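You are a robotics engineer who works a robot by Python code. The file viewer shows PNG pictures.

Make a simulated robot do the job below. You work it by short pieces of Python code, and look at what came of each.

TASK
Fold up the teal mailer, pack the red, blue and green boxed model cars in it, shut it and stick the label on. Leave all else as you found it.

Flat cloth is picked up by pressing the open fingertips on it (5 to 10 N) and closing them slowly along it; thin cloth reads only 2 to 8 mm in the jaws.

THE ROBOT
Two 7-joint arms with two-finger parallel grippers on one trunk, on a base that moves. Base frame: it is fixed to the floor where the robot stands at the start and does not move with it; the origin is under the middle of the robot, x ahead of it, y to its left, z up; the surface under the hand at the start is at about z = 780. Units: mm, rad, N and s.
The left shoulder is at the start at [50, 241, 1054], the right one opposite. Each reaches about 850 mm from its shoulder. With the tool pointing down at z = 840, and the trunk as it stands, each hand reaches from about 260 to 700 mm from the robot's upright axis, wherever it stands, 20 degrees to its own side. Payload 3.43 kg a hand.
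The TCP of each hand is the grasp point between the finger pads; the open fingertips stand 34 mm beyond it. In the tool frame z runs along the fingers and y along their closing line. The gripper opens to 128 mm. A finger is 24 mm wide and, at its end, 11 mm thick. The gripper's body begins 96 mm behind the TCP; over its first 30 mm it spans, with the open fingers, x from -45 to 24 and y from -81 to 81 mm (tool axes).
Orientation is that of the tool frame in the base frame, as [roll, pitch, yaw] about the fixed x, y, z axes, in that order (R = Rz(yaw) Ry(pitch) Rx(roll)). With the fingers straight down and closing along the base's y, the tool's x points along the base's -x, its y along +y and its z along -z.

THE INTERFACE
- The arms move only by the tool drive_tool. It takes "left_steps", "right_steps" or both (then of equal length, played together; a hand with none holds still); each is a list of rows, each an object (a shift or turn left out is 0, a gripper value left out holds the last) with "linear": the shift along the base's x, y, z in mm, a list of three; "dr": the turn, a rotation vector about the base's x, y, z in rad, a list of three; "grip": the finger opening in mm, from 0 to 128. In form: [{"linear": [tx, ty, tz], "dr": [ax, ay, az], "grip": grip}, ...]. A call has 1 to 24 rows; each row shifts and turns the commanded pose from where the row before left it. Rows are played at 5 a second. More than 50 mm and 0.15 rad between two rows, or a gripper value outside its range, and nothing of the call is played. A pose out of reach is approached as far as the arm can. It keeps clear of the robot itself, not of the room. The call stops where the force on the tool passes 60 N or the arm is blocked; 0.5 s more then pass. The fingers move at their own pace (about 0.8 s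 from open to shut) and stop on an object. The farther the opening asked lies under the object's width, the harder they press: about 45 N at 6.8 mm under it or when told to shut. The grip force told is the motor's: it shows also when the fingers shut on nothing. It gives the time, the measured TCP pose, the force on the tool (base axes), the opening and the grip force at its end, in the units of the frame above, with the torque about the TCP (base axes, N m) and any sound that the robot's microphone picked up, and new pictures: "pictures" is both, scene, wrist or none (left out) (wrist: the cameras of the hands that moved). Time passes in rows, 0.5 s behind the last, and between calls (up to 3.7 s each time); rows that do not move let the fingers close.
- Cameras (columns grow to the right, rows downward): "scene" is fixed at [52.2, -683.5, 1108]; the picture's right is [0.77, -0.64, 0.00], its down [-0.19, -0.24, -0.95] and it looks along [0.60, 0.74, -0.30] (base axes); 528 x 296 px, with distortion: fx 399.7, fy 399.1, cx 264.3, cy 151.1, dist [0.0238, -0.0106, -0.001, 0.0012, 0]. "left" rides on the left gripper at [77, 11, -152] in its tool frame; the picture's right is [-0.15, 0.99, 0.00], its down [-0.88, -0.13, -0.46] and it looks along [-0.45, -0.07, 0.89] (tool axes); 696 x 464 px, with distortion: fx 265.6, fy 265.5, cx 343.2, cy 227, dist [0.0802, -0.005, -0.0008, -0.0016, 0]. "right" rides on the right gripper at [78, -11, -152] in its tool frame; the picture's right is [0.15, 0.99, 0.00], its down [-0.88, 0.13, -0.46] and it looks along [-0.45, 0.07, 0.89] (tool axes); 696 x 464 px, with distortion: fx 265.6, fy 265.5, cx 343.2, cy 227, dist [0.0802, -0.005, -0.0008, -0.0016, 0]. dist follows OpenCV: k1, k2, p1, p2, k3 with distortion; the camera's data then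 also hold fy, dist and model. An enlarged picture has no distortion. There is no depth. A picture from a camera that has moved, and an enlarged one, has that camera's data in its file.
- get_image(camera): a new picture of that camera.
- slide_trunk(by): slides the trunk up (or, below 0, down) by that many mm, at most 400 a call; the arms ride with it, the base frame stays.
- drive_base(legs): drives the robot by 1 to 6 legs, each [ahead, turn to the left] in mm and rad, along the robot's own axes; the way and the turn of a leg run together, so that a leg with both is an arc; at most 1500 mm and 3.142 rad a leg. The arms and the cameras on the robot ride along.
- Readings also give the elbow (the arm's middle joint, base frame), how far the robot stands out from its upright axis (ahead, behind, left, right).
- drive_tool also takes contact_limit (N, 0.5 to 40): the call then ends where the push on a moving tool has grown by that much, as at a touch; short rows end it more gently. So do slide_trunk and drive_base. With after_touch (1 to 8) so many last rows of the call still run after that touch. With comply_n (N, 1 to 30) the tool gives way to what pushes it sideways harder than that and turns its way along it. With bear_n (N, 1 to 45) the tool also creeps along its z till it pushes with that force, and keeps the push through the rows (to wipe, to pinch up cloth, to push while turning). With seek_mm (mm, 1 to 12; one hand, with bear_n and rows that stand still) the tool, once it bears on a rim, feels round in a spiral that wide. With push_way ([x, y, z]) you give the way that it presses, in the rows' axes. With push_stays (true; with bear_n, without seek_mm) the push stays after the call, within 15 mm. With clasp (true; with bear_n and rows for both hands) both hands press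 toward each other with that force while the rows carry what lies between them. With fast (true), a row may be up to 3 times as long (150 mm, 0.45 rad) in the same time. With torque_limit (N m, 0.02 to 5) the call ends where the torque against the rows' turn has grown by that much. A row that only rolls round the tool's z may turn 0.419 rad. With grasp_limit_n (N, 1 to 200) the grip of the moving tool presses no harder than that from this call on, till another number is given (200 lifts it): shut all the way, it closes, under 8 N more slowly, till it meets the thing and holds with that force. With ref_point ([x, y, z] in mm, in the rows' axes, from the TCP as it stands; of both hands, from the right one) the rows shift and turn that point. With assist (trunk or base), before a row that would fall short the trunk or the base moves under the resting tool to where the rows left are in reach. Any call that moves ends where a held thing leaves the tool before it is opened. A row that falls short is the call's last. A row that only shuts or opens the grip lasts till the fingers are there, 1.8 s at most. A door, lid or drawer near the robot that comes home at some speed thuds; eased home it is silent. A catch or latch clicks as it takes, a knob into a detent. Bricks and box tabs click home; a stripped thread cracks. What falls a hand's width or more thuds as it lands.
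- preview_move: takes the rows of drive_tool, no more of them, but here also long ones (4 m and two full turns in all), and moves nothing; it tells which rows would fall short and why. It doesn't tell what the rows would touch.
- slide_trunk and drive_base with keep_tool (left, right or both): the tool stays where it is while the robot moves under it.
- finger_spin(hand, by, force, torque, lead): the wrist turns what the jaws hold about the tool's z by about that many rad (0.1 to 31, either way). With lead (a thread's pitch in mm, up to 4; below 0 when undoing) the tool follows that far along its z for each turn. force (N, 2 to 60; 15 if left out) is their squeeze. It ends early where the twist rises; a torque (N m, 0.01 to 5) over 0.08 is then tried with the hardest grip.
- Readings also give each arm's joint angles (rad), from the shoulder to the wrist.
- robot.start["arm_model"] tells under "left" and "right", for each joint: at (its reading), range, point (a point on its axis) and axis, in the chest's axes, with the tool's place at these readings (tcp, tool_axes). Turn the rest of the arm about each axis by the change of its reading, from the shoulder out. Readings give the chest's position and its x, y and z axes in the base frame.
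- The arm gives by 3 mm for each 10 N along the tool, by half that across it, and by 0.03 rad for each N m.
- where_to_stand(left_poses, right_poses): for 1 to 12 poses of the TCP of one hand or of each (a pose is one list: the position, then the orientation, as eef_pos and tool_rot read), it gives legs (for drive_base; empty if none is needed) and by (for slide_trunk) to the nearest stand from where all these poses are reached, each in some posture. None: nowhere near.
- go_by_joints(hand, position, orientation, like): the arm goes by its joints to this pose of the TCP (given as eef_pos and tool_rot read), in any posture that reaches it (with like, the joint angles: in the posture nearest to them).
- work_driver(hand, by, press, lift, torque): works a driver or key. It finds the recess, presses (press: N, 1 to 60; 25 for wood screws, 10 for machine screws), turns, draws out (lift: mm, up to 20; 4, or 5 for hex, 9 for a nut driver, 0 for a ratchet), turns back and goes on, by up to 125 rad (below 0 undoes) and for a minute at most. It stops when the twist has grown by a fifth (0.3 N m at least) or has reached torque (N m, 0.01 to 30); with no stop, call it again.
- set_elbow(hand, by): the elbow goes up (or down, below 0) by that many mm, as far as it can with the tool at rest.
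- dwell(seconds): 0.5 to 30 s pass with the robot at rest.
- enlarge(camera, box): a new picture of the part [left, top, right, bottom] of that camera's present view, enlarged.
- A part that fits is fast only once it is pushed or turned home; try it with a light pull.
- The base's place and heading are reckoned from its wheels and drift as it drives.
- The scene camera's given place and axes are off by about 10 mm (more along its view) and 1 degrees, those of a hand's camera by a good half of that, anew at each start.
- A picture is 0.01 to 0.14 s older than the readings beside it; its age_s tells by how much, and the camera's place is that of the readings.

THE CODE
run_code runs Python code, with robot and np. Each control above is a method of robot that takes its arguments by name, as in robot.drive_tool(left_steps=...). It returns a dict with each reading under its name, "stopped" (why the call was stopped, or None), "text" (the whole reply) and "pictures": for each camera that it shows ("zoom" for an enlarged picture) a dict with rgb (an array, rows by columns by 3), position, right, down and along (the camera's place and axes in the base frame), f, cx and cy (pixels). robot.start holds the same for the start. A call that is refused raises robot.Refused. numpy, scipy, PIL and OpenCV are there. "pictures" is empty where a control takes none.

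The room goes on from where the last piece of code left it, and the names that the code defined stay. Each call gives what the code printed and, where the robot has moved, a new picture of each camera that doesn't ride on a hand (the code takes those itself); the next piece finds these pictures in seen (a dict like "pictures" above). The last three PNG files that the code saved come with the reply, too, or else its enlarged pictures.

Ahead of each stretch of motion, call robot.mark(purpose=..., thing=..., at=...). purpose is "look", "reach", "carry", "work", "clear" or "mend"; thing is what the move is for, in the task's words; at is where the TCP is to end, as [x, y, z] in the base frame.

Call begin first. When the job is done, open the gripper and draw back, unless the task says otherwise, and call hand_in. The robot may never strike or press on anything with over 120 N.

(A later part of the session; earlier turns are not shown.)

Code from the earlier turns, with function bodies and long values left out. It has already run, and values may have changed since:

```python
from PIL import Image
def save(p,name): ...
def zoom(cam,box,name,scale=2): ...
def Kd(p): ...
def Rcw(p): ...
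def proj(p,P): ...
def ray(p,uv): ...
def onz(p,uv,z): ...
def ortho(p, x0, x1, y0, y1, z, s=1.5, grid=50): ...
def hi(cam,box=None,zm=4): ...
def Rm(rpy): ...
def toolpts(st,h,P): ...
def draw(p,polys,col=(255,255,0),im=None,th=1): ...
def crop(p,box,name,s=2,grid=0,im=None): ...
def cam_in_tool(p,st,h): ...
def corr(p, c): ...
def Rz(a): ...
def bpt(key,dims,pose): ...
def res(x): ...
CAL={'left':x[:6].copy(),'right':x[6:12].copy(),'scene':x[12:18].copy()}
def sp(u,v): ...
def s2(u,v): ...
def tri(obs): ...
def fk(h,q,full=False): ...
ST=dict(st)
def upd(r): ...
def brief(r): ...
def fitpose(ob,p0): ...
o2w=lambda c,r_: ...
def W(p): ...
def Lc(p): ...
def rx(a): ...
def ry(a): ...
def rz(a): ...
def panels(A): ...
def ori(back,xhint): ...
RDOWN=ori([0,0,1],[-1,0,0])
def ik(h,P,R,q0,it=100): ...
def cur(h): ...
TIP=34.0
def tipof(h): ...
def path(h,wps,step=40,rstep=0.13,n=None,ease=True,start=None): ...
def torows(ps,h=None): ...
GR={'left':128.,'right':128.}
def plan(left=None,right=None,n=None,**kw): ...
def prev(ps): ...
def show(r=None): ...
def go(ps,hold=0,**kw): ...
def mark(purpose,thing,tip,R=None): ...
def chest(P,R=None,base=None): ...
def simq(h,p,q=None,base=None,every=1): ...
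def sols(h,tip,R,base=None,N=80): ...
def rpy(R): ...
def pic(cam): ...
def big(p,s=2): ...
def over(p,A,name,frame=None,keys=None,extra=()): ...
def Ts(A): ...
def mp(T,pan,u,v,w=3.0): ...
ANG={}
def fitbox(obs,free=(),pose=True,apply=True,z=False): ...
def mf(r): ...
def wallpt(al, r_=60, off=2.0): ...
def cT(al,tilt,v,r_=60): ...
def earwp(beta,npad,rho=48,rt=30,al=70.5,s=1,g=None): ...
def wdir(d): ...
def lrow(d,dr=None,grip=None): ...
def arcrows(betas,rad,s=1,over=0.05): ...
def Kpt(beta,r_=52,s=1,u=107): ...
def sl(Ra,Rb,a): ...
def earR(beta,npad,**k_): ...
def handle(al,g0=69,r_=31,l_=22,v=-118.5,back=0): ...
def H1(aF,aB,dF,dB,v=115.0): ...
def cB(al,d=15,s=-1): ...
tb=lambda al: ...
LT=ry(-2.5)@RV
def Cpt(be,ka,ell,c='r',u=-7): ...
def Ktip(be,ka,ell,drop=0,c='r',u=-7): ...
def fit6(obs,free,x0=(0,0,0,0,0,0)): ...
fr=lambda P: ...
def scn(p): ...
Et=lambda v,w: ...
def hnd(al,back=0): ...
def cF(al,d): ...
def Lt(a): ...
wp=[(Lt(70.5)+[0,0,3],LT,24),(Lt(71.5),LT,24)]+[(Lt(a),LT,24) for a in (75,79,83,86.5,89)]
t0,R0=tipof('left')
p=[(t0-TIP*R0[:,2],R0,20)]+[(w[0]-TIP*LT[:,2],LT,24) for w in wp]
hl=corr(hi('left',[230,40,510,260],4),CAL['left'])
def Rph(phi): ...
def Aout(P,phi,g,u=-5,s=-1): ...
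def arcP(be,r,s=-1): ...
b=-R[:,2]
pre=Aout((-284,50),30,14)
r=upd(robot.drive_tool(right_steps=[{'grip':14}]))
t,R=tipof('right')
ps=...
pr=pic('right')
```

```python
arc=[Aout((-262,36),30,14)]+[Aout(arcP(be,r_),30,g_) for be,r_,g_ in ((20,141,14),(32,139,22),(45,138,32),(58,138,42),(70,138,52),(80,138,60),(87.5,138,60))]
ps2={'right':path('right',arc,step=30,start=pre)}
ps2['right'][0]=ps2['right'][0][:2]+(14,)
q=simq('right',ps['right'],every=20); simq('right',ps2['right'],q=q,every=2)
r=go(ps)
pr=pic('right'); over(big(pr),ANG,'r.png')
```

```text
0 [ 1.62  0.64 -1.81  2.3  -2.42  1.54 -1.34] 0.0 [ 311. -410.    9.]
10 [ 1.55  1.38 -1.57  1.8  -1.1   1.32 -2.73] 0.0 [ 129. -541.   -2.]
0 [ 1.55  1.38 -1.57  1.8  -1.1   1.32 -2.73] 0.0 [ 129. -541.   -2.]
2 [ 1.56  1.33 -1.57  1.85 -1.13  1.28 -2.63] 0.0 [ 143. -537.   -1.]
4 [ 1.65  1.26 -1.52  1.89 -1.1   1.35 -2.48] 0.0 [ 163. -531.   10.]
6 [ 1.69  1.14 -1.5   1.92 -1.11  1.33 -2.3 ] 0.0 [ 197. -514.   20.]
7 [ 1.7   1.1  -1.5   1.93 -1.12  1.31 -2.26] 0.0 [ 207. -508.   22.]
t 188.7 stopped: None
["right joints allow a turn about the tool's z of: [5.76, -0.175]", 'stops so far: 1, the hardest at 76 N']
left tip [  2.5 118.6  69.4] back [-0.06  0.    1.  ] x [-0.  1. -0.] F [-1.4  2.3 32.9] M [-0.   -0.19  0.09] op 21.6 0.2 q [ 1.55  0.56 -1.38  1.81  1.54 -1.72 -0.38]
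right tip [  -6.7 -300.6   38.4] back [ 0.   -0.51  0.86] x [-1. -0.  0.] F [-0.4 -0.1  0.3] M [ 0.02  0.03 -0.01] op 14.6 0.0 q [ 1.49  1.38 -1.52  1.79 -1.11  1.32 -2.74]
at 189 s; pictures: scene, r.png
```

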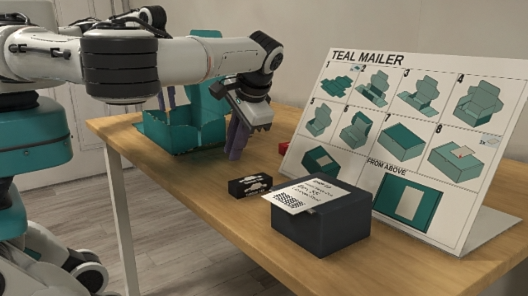

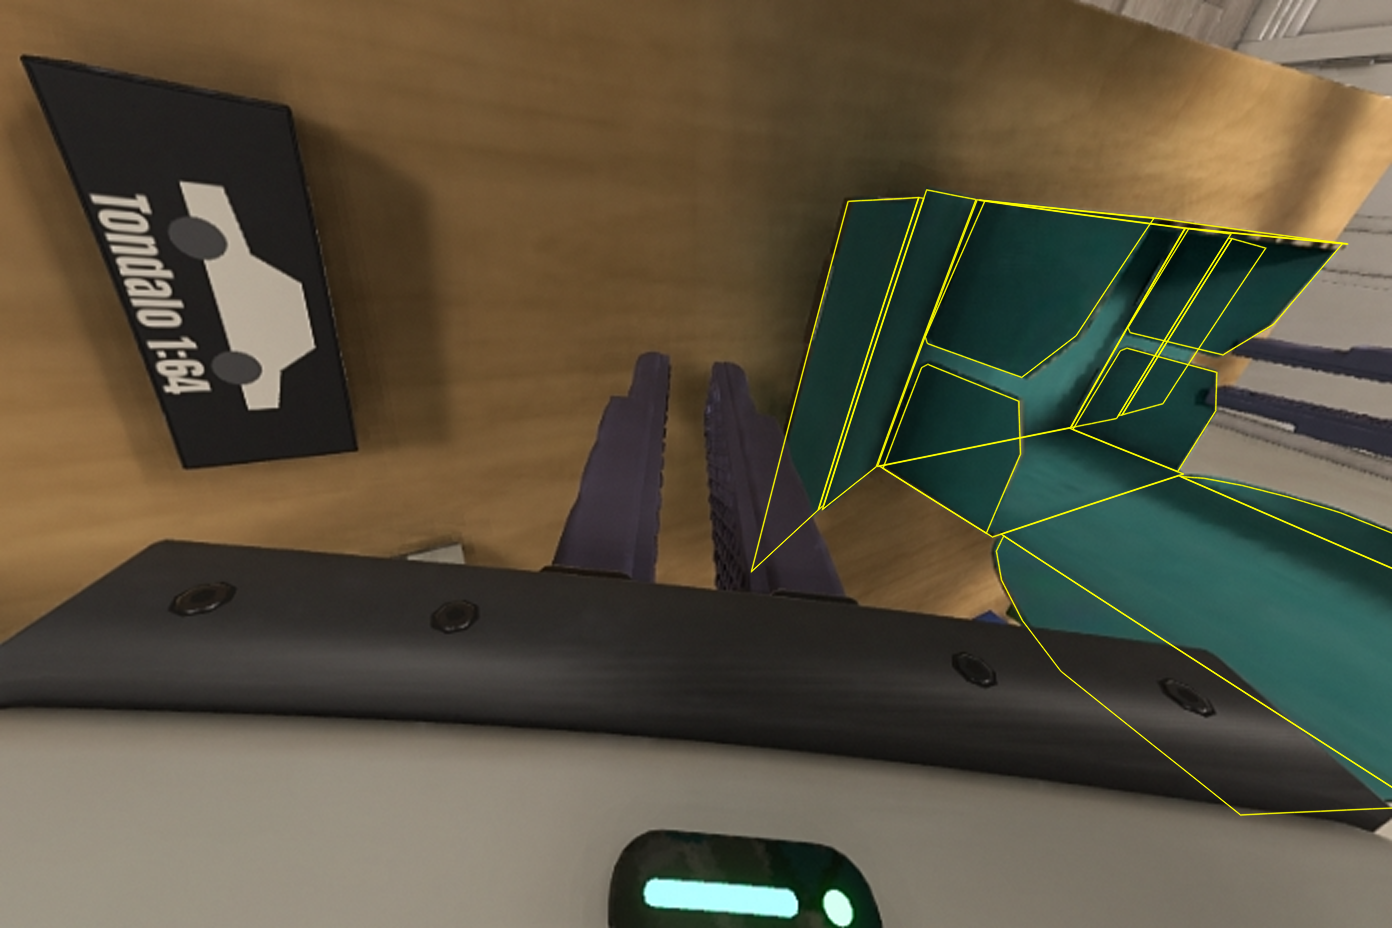

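```python
mark('work','right side flap of the mailer',arc[-1][0],arc[-1][1])
ps=plan(right=arc,step=24)
print([round(p[2]) for p in ps['right']])
def fixg(p):
    out=[p[0]]; g=p[0][2]
    for i,a in enumerate(p[1:]):
        gn=a[2]
        if abs(gn-g)<3.2 or (0<abs(p[-1][2]-gn)<3.2): gn=g if abs(gn-g)<3.2 else p[-1][2]
        out.append((a[0],a[1],gn)); g=gn
    return out
ps={'right':fixg(ps['right'])}; print([round(p[2]) for p in ps['right']])
r=go(ps)
pr=pic('right'); over(big(pr),dict(ANG,Sr=88,Tr=1,Ir=1),'r.png')
z=zoom('scene',[60,20,324,168],'s.png',2)
```

```text
[14, 14, 14, 19, 27, 35, 44, 53, 60, 60]
[14, 14, 14, 19, 27, 35, 44, 53, 60, 60]
t 191.5 stopped: None
["right joints allow a turn about the tool's z of: [5.411, -0.698]", 'stops so far: 1, the hardest at 76 N']
left tip [  2.  118.1  69.3] back [-0.06  0.    1.  ] x [-0.  1. -0.] F [-2.8  1.  33.3] M [ 0.06 -0.2   0.12] op 21.6 0.1 q [ 1.56  0.56 -1.39  1.81  1.55 -1.72 -0.38]
right tip [  -3.1 -162.   121.4] back [-0.01 -0.49  0.87] x [-1.    0.01 -0.  ] F [-0.5 -0.6  1.2] M [0.03 0.   0.05] op 60.1 0.0 q [ 1.69  1.09 -1.48  1.92 -1.14  1.32 -2.24]
at 192 s; pictures: scene, r.png, s.png
```

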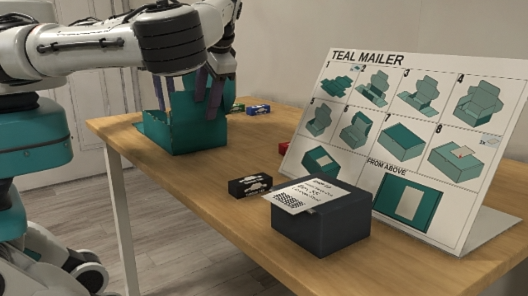

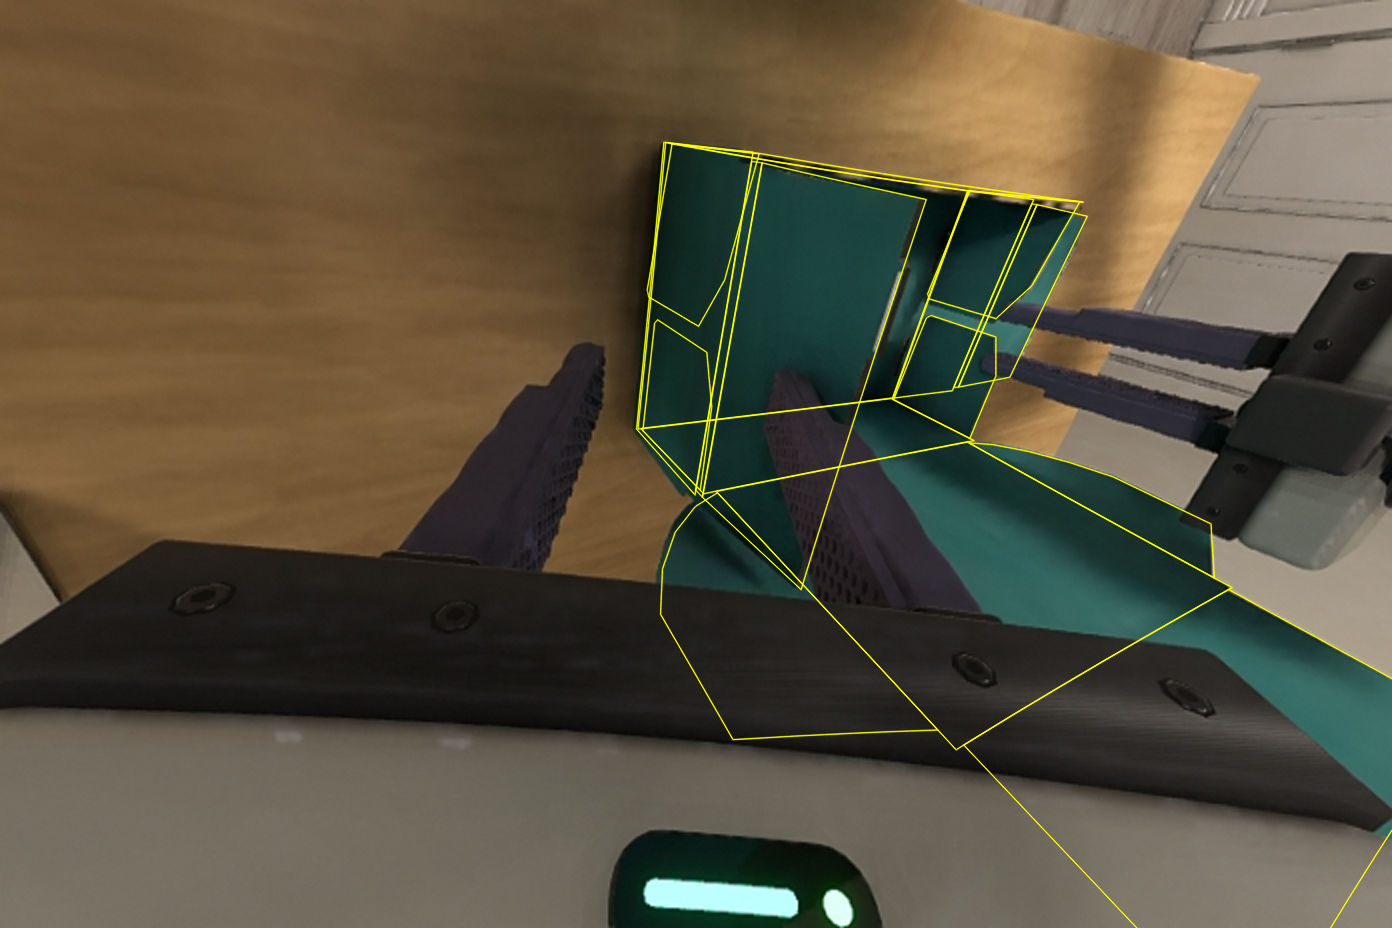

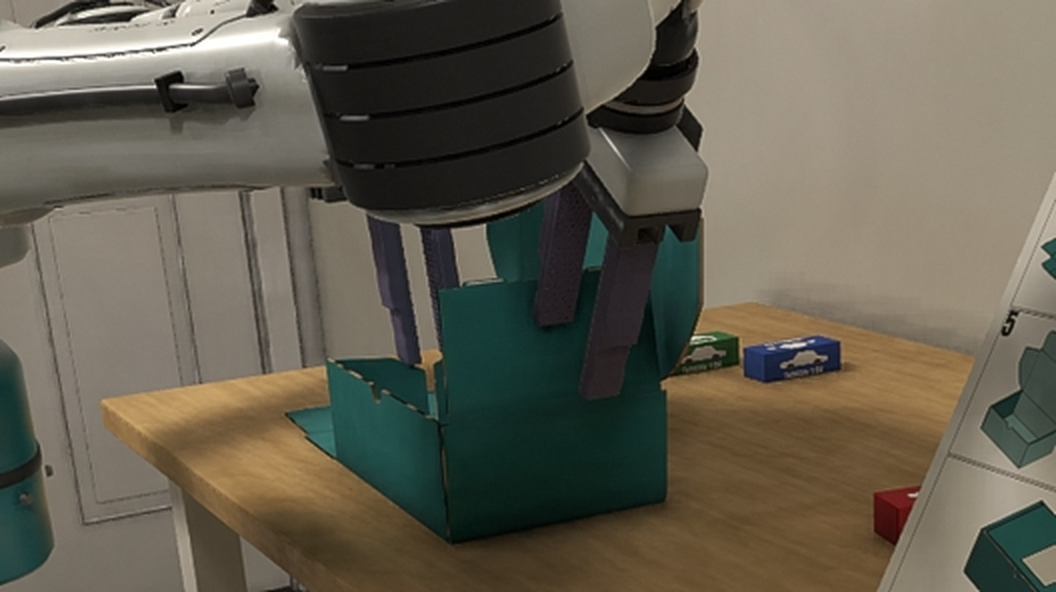

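```python
ANG.update(Sr=89.5)
def topP(ka,ell,s=-1): k=np.radians(ka); return (s*(121-ell*np.sin(k)+1.5*np.cos(k)),80.5+ell*np.cos(k)+1.5*np.sin(k))
wp=[Aout(topP(k,l),30,60,u=-4) for k,l in ((0,60),(7,57.5),(15,55.5),(25,54.5),(35,54),(45,54))]
mark('work','right inner wall of the mailer',wp[-1][0],wp[-1][1])
t0,R0=tipof('right')
p=[(t0-TIP*R0[:,2],R0,60)]+[(w[0]-TIP*w[1][:,2],w[1],60) for w in wp]
r=go({'right':p},contact_limit=8)
pr=pic('right'); over(big(pr),dict(ANG,Sr=89.5,Tr=45,Ir=0),'r.png')
z=zoom('scene',[110,70,242,170],'s.png',2)
```

```text
t 193.9 stopped: None
["right joints allow a turn about the tool's z of: [5.585, -0.873]", 'stops so far: 1, the hardest at 76 N']
left tip [  2.  118.   69.3] back [-0.06  0.    1.  ] x [-0.  1. -0.] F [-2.1 -0.1 34.2] M [ 0.02 -0.2   0.07] op 21.6 0.1 q [ 1.56  0.56 -1.39  1.81  1.55 -1.72 -0.38]
right tip [  -4.1 -121.8  100.2] back [ 0.   -0.51  0.86] x [-1. -0.  0.] F [ 0.6 -1.6  3.8] M [ 0.19  0.01 -0.04] op 60.1 0.8 q [ 1.67  1.   -1.53  1.94 -1.18  1.22 -2.17]
at 194 s; pictures: scene, r.png, s.png
```

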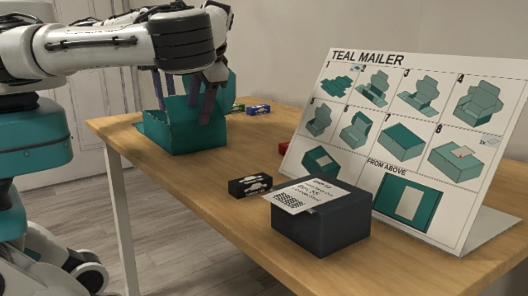

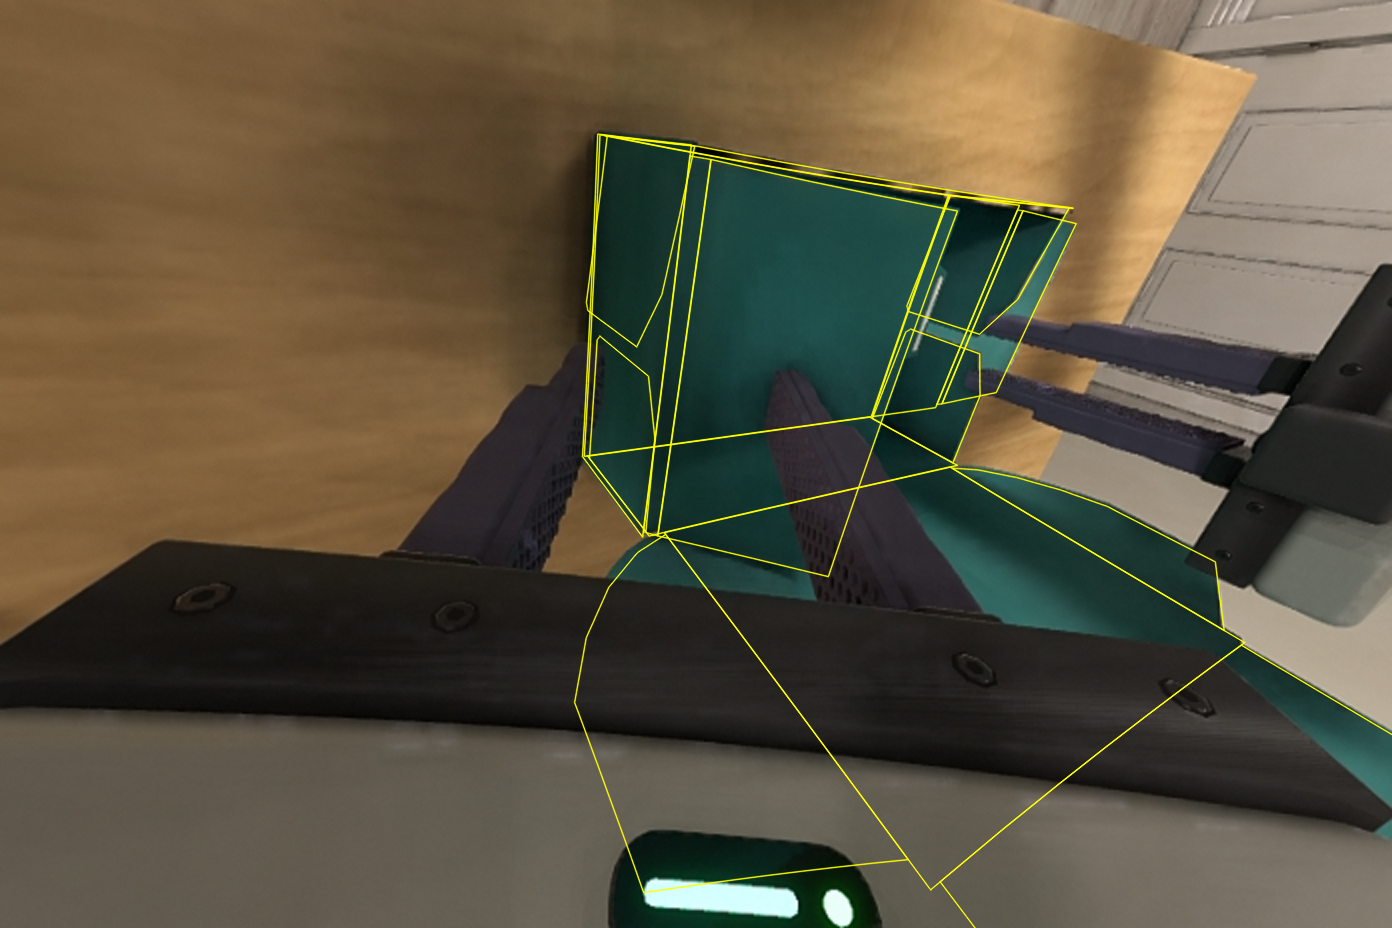

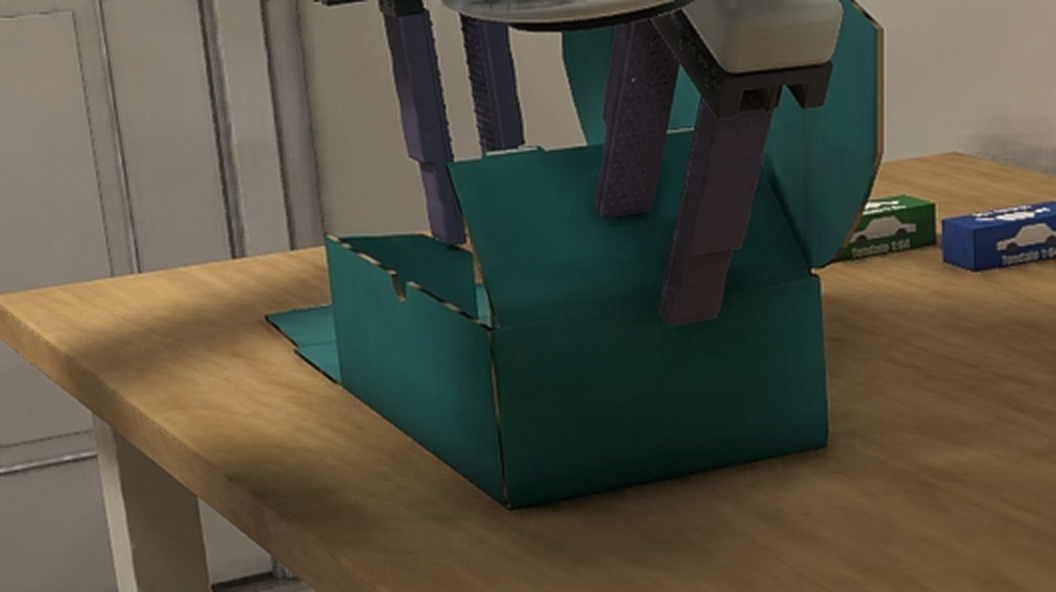

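```python
def wedge(A,B,u=-4,s=-1):
    """A,B: pad corners (v,w) given for the right flap; mirrored for the left"""
    A=np.array(A,float);B=np.array(B,float); d=A-B; g=np.linalg.norm(d); phi=np.degrees(np.arctan2(d[1],d[0])); m=(A+B)/2
    return np.array([u,-s*m[0],m[1]]),rx(-s*phi)@RDOWN,round(g,1)
def inP(ka,ell=44): k=np.radians(ka); return (-114+ell*np.sin(k)-1.5*np.cos(k),80.5+ell*np.cos(k)+1.5*np.sin(k))
d60=60*np.array([np.cos(np.radians(30)),0.5])
A1=[np.array(a) for a in ((-88,108),(-82.5,102),(-76,93.5),(-71.3,82))]
wp=[wedge(a,a-d60) for a in A1]+[wedge(inP(k),(-123,b)) for k,b in ((105,47),(120,43),(135,40))]
for w in wp: print(w[0].round(1),w[2],np.degrees(np.arcsin(w[1][1,2])).round(1))
def rowsfrom(h,wp):
    t0,R0=tipof(h); return {h:[(t0-TIP*R0[:,2],R0,GR[h])]+[(w[0]-TIP*w[1][:,2],w[1],w[2]) for w in wp]}
mark('work','right inner wall of the mailer',wp[-1][0],wp[-1][1])
ps=rowsfrom('right',wp); prev(ps)
r=go(ps,contact_limit=12)
pr=pic('right'); over(big(pr),dict(ANG,Sr=90,Tr=80,Ir=55),'r.png')
z=zoom('scene',[110,70,242,170],'s.png',2)
```

```text
[  -4. -114.   93.] 60.0 30.0
[  -4.  -108.5   87. ] 60.0 30.0
[  -4.  -102.    78.5] 60.0 30.0
[ -4.  -97.3  67. ] 60.0 30.0
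[ -4.  -97.1  58.8] 57.0 24.4
[ -4.  -99.1  51.4] 50.7 19.3
[  -4.  -102.4   45.2] 42.5 14.2
{'right': 7} every row is in reach
t 196.9 stopped: None
["right joints allow a turn about the tool's z of: [5.236, -1.047]", 'stops so far: 1, the hardest at 76 N']
left tip [  2.  117.8  69.3] back [-0.06  0.    1.  ] x [-0.01  1.   -0.  ] F [-2.2 -0.3 33.6] M [ 0.02 -0.18  0.07] op 21.6 0.2 q [ 1.56  0.56 -1.39  1.81  1.55 -1.72 -0.38]
right tip [  -4.4 -101.3   44.6] back [ 0.   -0.24  0.97] x [-1.  0.  0.] F [1.1 0.5 1.5] M [ 0.12 -0.03 -0.06] op 42.6 2.0 q [ 1.69  0.74 -1.65  1.9  -1.39  1.32 -1.94]
at 197 s; pictures: scene, r.png, s.png
```

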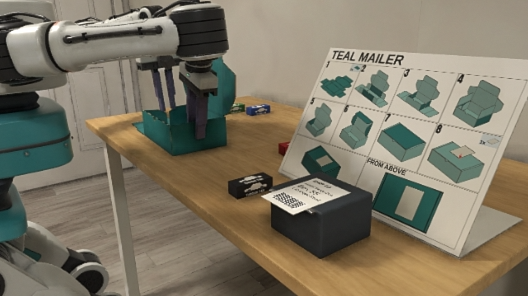

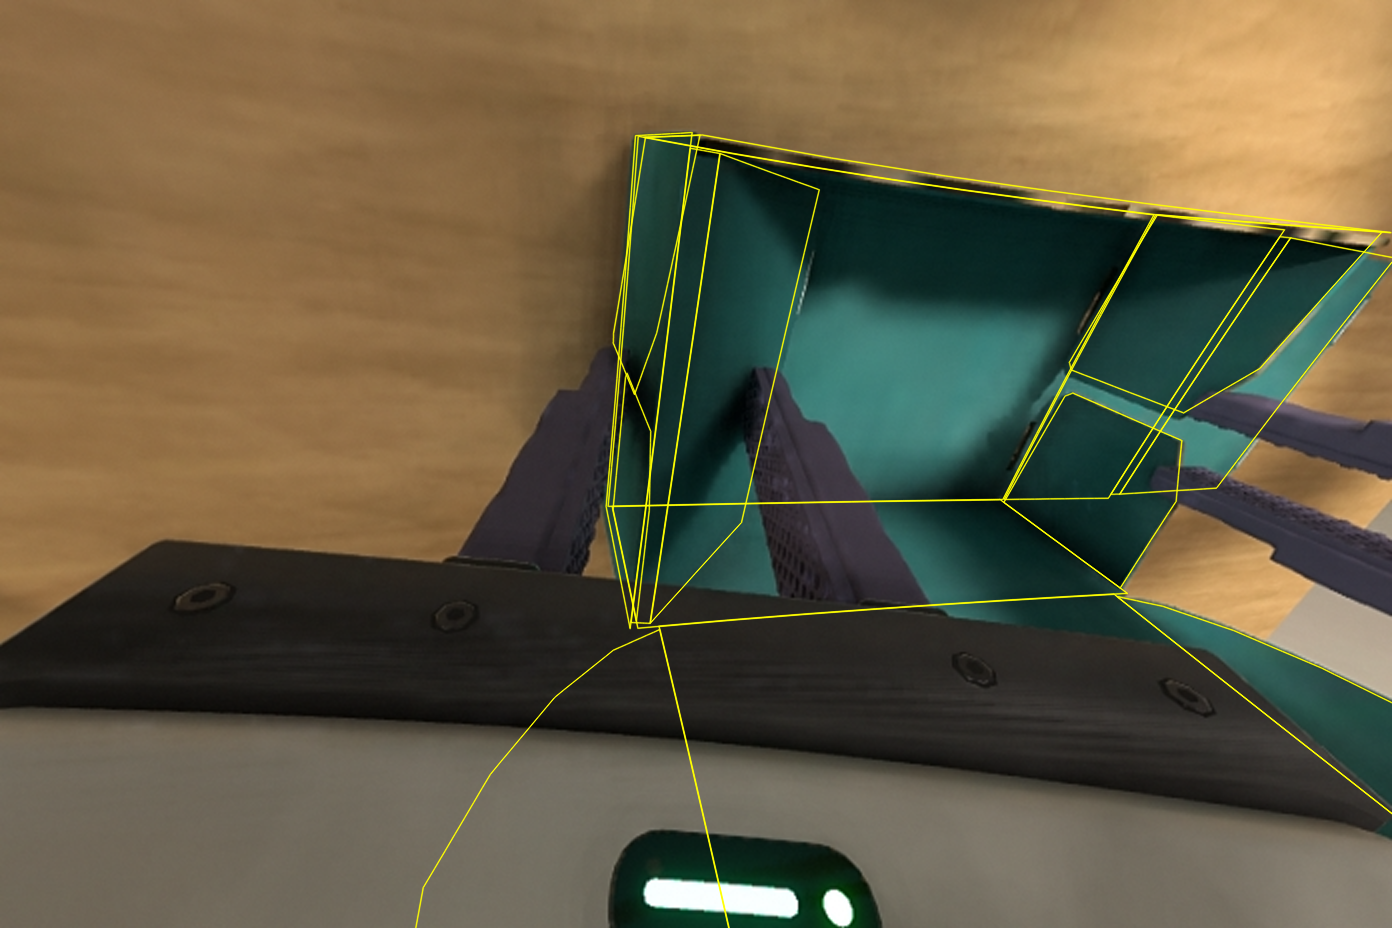

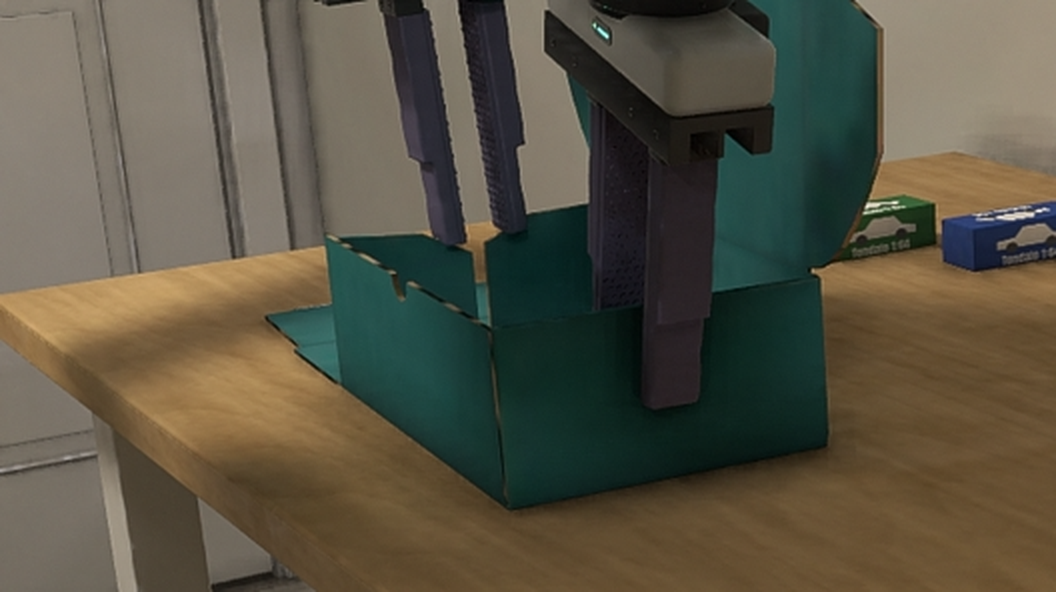

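```python
wp=[wedge(inP(k,l),(-122.8,b)) for k,l,b in ((146,44,39),(156,44,38.5),(165,43.5,38),(173,43,38))]+[(np.array([-4,-117.5,38.]),RDOWN,9.0)]
for w in wp: print(w[0].round(1),w[2],np.degrees(np.arcsin(w[1][1,2])).round(1))
mark('work','right inner wall of the mailer',wp[-1][0],wp[-1][1])
r=go(rowsfrom('right',wp),hold=2,contact_limit=15,grasp_limit_n=25)
print([l for l in r['text'].split('\n') if 'sound' in l.lower() or 'click' in l.lower()])
pr=pic('right'); over(big(pr),dict(ANG,Sr=90,Tr=90,Ir=90),'r.png',keys=['base','Ir','Sr'])
z=zoom('scene',[110,70,242,170],'s.png',2)
hl=hi('left',[200,150,520,330],3); Image.fromarray(hl['rgb']).save('hl.png')
```

```text
[  -4.  -105.5   41.9] 35.1 9.6
[  -4.  -108.8   39.7] 28.2 4.9
[  -4.  -112.    38.4] 21.5 2.3
[  -4. -115.   38.] 15.5 0.0
[  -4.  -117.5   38. ] 9.0 -0.0
t 198.4 stopped: None
["right joints allow a turn about the tool's z of: [4.887, -1.047]", 'stops so far: 1, the hardest at 76 N']
left tip [  2.1 117.9  69.3] back [-0.07  0.01  1.  ] x [-0.    1.   -0.01] F [-2.  -0.5 33.3] M [ 0.01 -0.19  0.11] op 21.6 0.0 q [ 1.56  0.56 -1.39  1.81  1.54 -1.71 -0.38]
right tip [  -3.1 -112.    38.9] back [-0.   -0.02  1.  ] x [-1.  0. -0.] F [ 1.  11.2  2.7] M [ 0.61  0.05 -0.04] op 20.3 24.5 q [ 1.75  0.59 -1.72  1.84 -1.43  1.46 -1.85]
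[]
at 199 s; pictures: scene, r.png, s.png, hl.png
```

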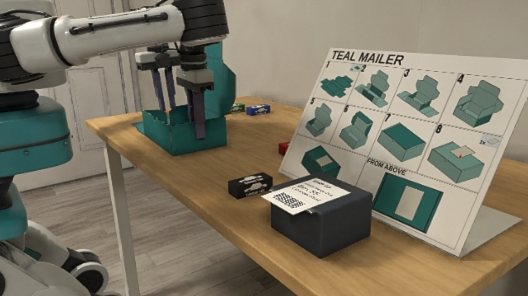

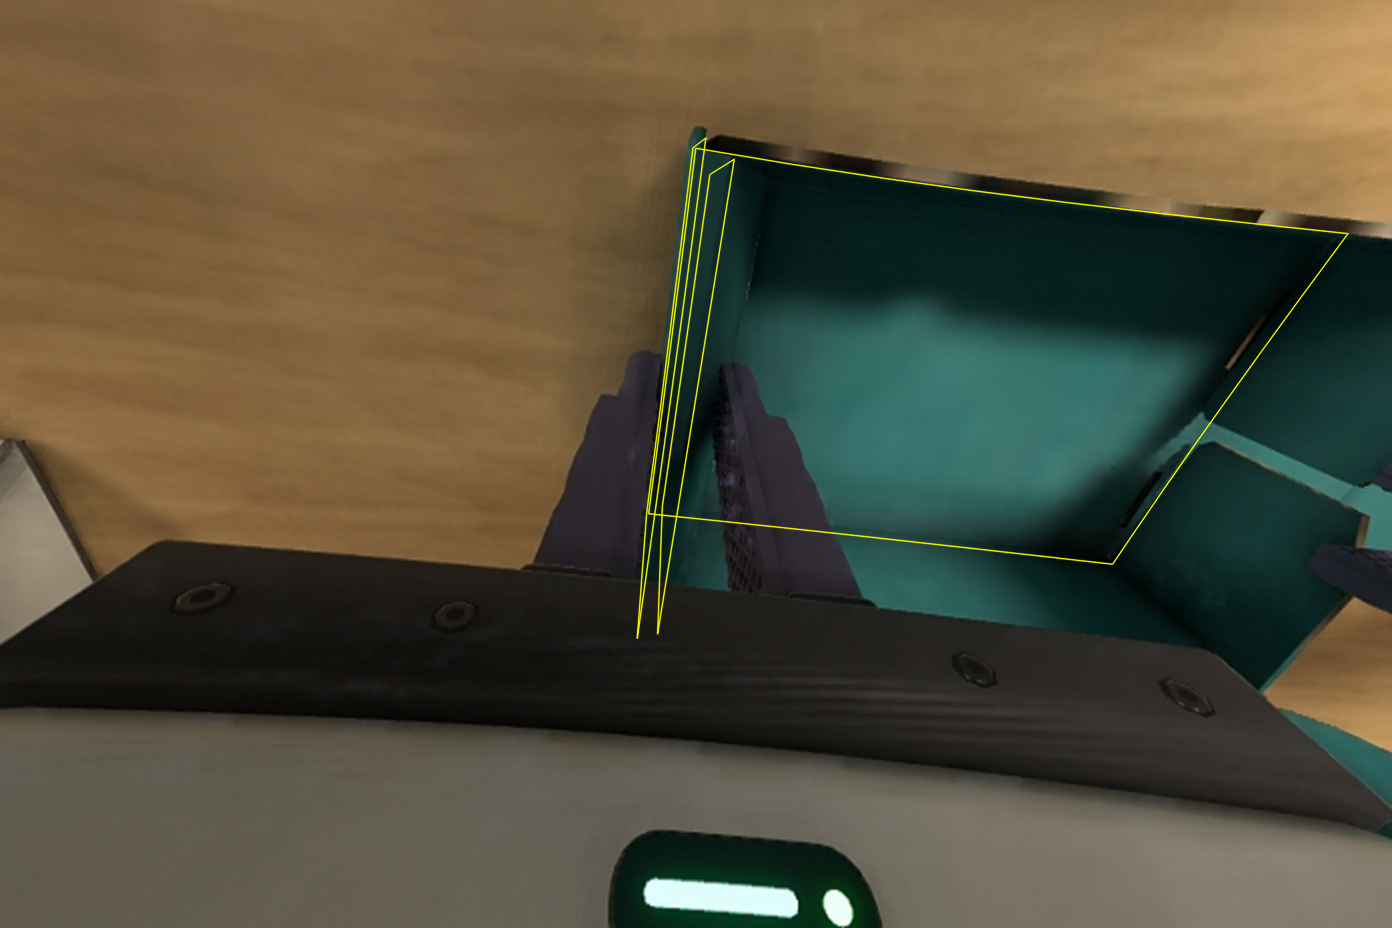

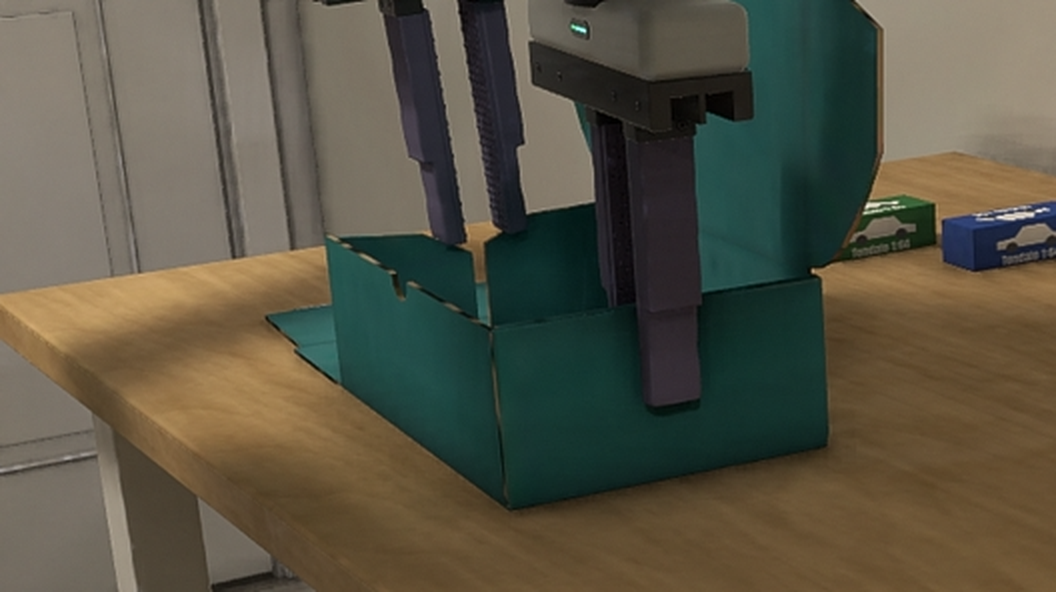

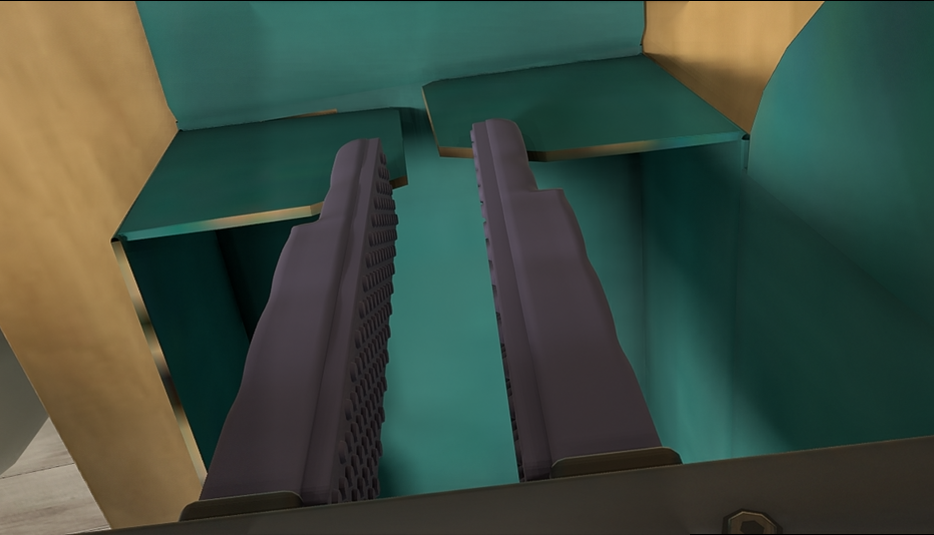

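```python
hr=corr(hi('right',[320,50,430,200],6),CAL['right'])
g=lambda im,k=0.55:(255*(im/255.)**k).astype(np.uint8)
hr['rgb']=g(hr['rgb'])
Image.fromarray(hr['rgb']).save('hr.png'); over(hr,dict(ANG,Sr=90,Tr=90,Ir=76),'hro.png',keys=['base','Ir','Sr','Tr'],extra=[[(-56.4,-114.3,3),(-24.8,-114.3,3)]])
z=robot.enlarge(camera='scene',box=[160,110,235,160])['pictures']['zoom']; Image.fromarray(g(z['rgb'],0.7)).resize((1056,int(1056*z['rgb'].shape[0]/z['rgb'].shape[1])),Image.LANCZOS).save('s.png')
print(ST['text'])
```

```text
time: 198.4
left_eef_pos: [610.5, 439.8, 883.2]
left_tool_rot: [3.076, 0.006, 1.438]
left_ft_force: [-2.0, -0.2, 33.3]
left_mean force: [-2.41, -1.03, 33.28]
left_still pressing with: 34
left_moment: [-0.02, -0.19, 0.11]
left_opening: 21.6
left_grasp_force: 0.0
left_joint angles: [1.557, 0.56, -1.393, 1.81, 1.545, -1.714, -0.384]
left_elbow: [510.5, 721.5, 1065.1]
right_eef_pos: [576.4, 211.4, 852.9]
right_tool_rot: [3.118, 0.002, 3.005]
right_ft_force: [2.5, 11.0, 2.7]
right_mean force: [2.14, 10.61, 2.03]
right_moment: [0.61, -0.03, -0.04]
right_opening: 20.3
right_grasp_force: 24.5
right_joint angles: [1.749, 0.592, -1.721, 1.841, -1.433, 1.461, -1.852]
right_elbow: [440.7, -61.3, 1109.3]
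right joints allow a turn about the tool's z of: [4.887, -1.047]
trunk travel left (down, up): [-235.0, 166.0]
robot x, y, heading: [154.8, 361.0, -0.075]
stands out: [508.0, 280.0, 451.0, 458.0]
chest position: [154.6, 359.9, 1066.7]
chest axes: [[0.9971, -0.0755, 0.0028], [0.0755, 0.9971, -0.0003], [-0.0027, 0.0005, 1.0]]
stops so far: 1, the hardest at 76 N
at 199 s; pictures: hr.png, hro.png, s.png
```

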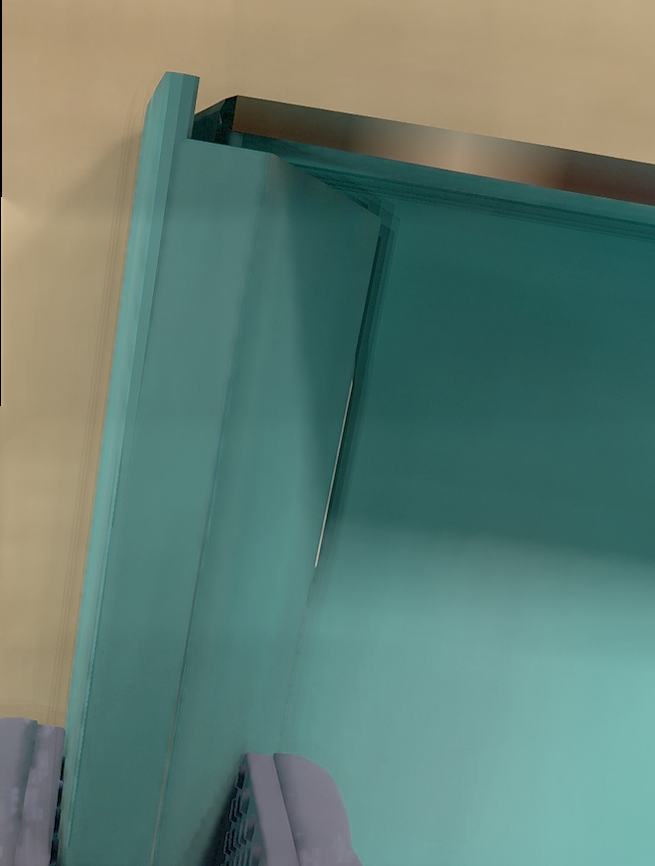

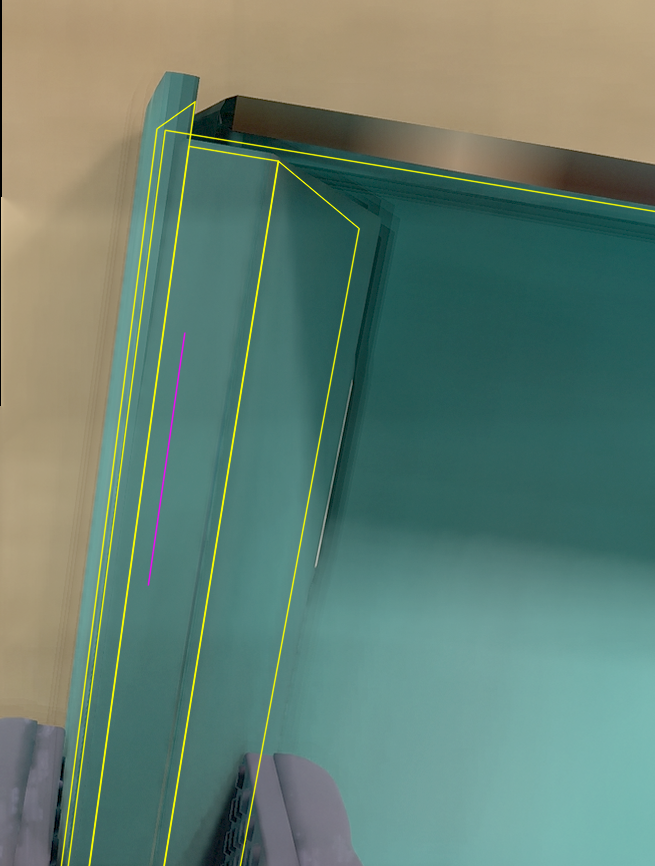

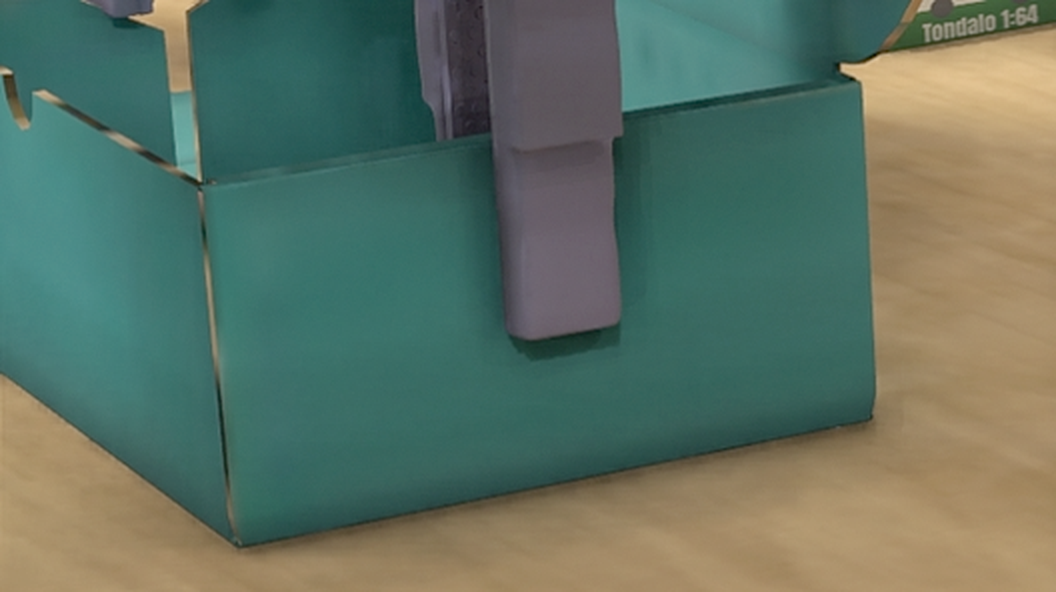

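```python
def pin(phi,g,d=44,u=-4,s=-1,Q=(-122.7,79)):
    f=np.radians(phi); y=np.array([np.cos(f),np.sin(f)]); b=np.array([-np.sin(f),np.cos(f)]); m=np.array(Q)+g/2*y-d*b
    return np.array([u,-s*m[0],m[1]]),rx(-s*phi)@RDOWN,g
wp=[(np.array([-4,-113.5,38.]),RDOWN,30),pin(-1.5,26,42)[:2]+(40,),pin(-5,34,43)[:2]+(40,),pin(-9,40)]+[pin(f,g_) for f,g_ in ((-9,35.5),(-9,31),(-8,26),(-6.5,21),(-4.5,16.5),(-2.3,12.5),(0,9))]
for w in wp: print(w[0].round(1),w[2])
mark('mend','right inner wall of the mailer',wp[-1][0],wp[-1][1])
p=[(np.array([-4,-117.5,38+TIP]),RDOWN,9)]+[(w[0]-TIP*w[1][:,2],w[1],w[2]) for w in wp]
r=go({'right':p},hold=2,contact_limit=16)
print(r['text'])
hr=corr(hi('right',[320,50,430,200],6),CAL['right']); hr['rgb']=g(hr['rgb']); over(hr,dict(ANG,Sr=90,Tr=90,Ir=90),'hro.png',keys=['base','Ir','Sr','Tr'],extra=[[(-56.4,-114.3,3),(-24.8,-114.3,3)]])
pr=pic('right'); Image.fromarray(big(pr)['rgb']).save('r.png')
```

```text
[  -4.  -113.5   38. ] 30
[  -4.  -110.8   36.7] 40
[  -4.  -109.5   34.7] 40
[  -4.  -109.8   32.4] 40
[  -4.  -112.1   32.8] 35.5
[  -4.  -114.3   33.1] 31
[  -4.  -116.    33.6] 26
[  -4.  -117.2   34.1] 21
[  -4.  -117.9   34.5] 16.5
[  -4.  -118.2   34.8] 12.5
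[  -4.  -118.2   35. ] 9
t 201.7 stopped: None
["right joints allow a turn about the tool's z of: [4.887, -1.047]", 'stops so far: 1, the hardest at 76 N']
left tip [  2.  117.9  69.3] back [-0.06  0.    1.  ] x [-0.  1. -0.] F [-2.   0.2 33. ] M [ 0.   -0.18  0.09] op 21.6 0.1 q [ 1.56  0.56 -1.39  1.81  1.54 -1.71 -0.38]
right tip [  -3.5 -116.7   34. ] back [-0.   -0.01  1.  ] x [-1.  0. -0.] F [ 0.9  4.6 -0.2] M [ 0.29 -0.   -0.07] op 11.7 11.2 q [ 1.74  0.6  -1.72  1.85 -1.45  1.47 -1.84]
time: 201.7
left_eef_pos: [610.5, 439.7, 883.2]
left_tool_rot: [3.079, 0.004, 1.439]
left_ft_force: [-2.0, 0.5, 33.0]
left_mean force: [-1.86, 0.72, 33.61]
left_still pressing with: 34
left_moment: [-0.02, -0.18, 0.09]
left_opening: 21.6
left_grasp_force: 0.1
left_joint angles: [1.557, 0.56, -1.393, 1.81, 1.545, -1.714, -0.384]
left_elbow: [510.5, 721.5, 1065.1]
right_eef_pos: [575.4, 207.2, 848.0]
right_tool_rot: [3.13, 0.004, 3.003]
right_ft_force: [1.5, 4.4, -0.2]
right_mean force: [1.07, 5.54, -0.03]
right_moment: [0.29, -0.04, -0.07]
right_opening: 11.7
right_grasp_force: 11.2
right_joint angles: [1.74, 0.595, -1.723, 1.85, -1.45, 1.466, -1.841]
right_elbow: [437.9, -61.7, 1105.8]
right joints allow a turn about the tool's z of: [4.887, -1.047]
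trunk travel left (down, up): [-235.0, 166.0]
robot x, y, heading: [154.8, 360.9, -0.075]
stands out: [508.0, 280.0, 451.0, 460.0]
chest position: [154.0, 360.6, 1065.9]
chest axes: [[0.9971, -0.0758, 0.0027], [0.0758, 0.9971, 0.0003], [-0.0027, -0.0001, 1.0]]
stops so far: 1, the hardest at 76 N
at 202 s; pictures: scene, hro.png, r.png
```

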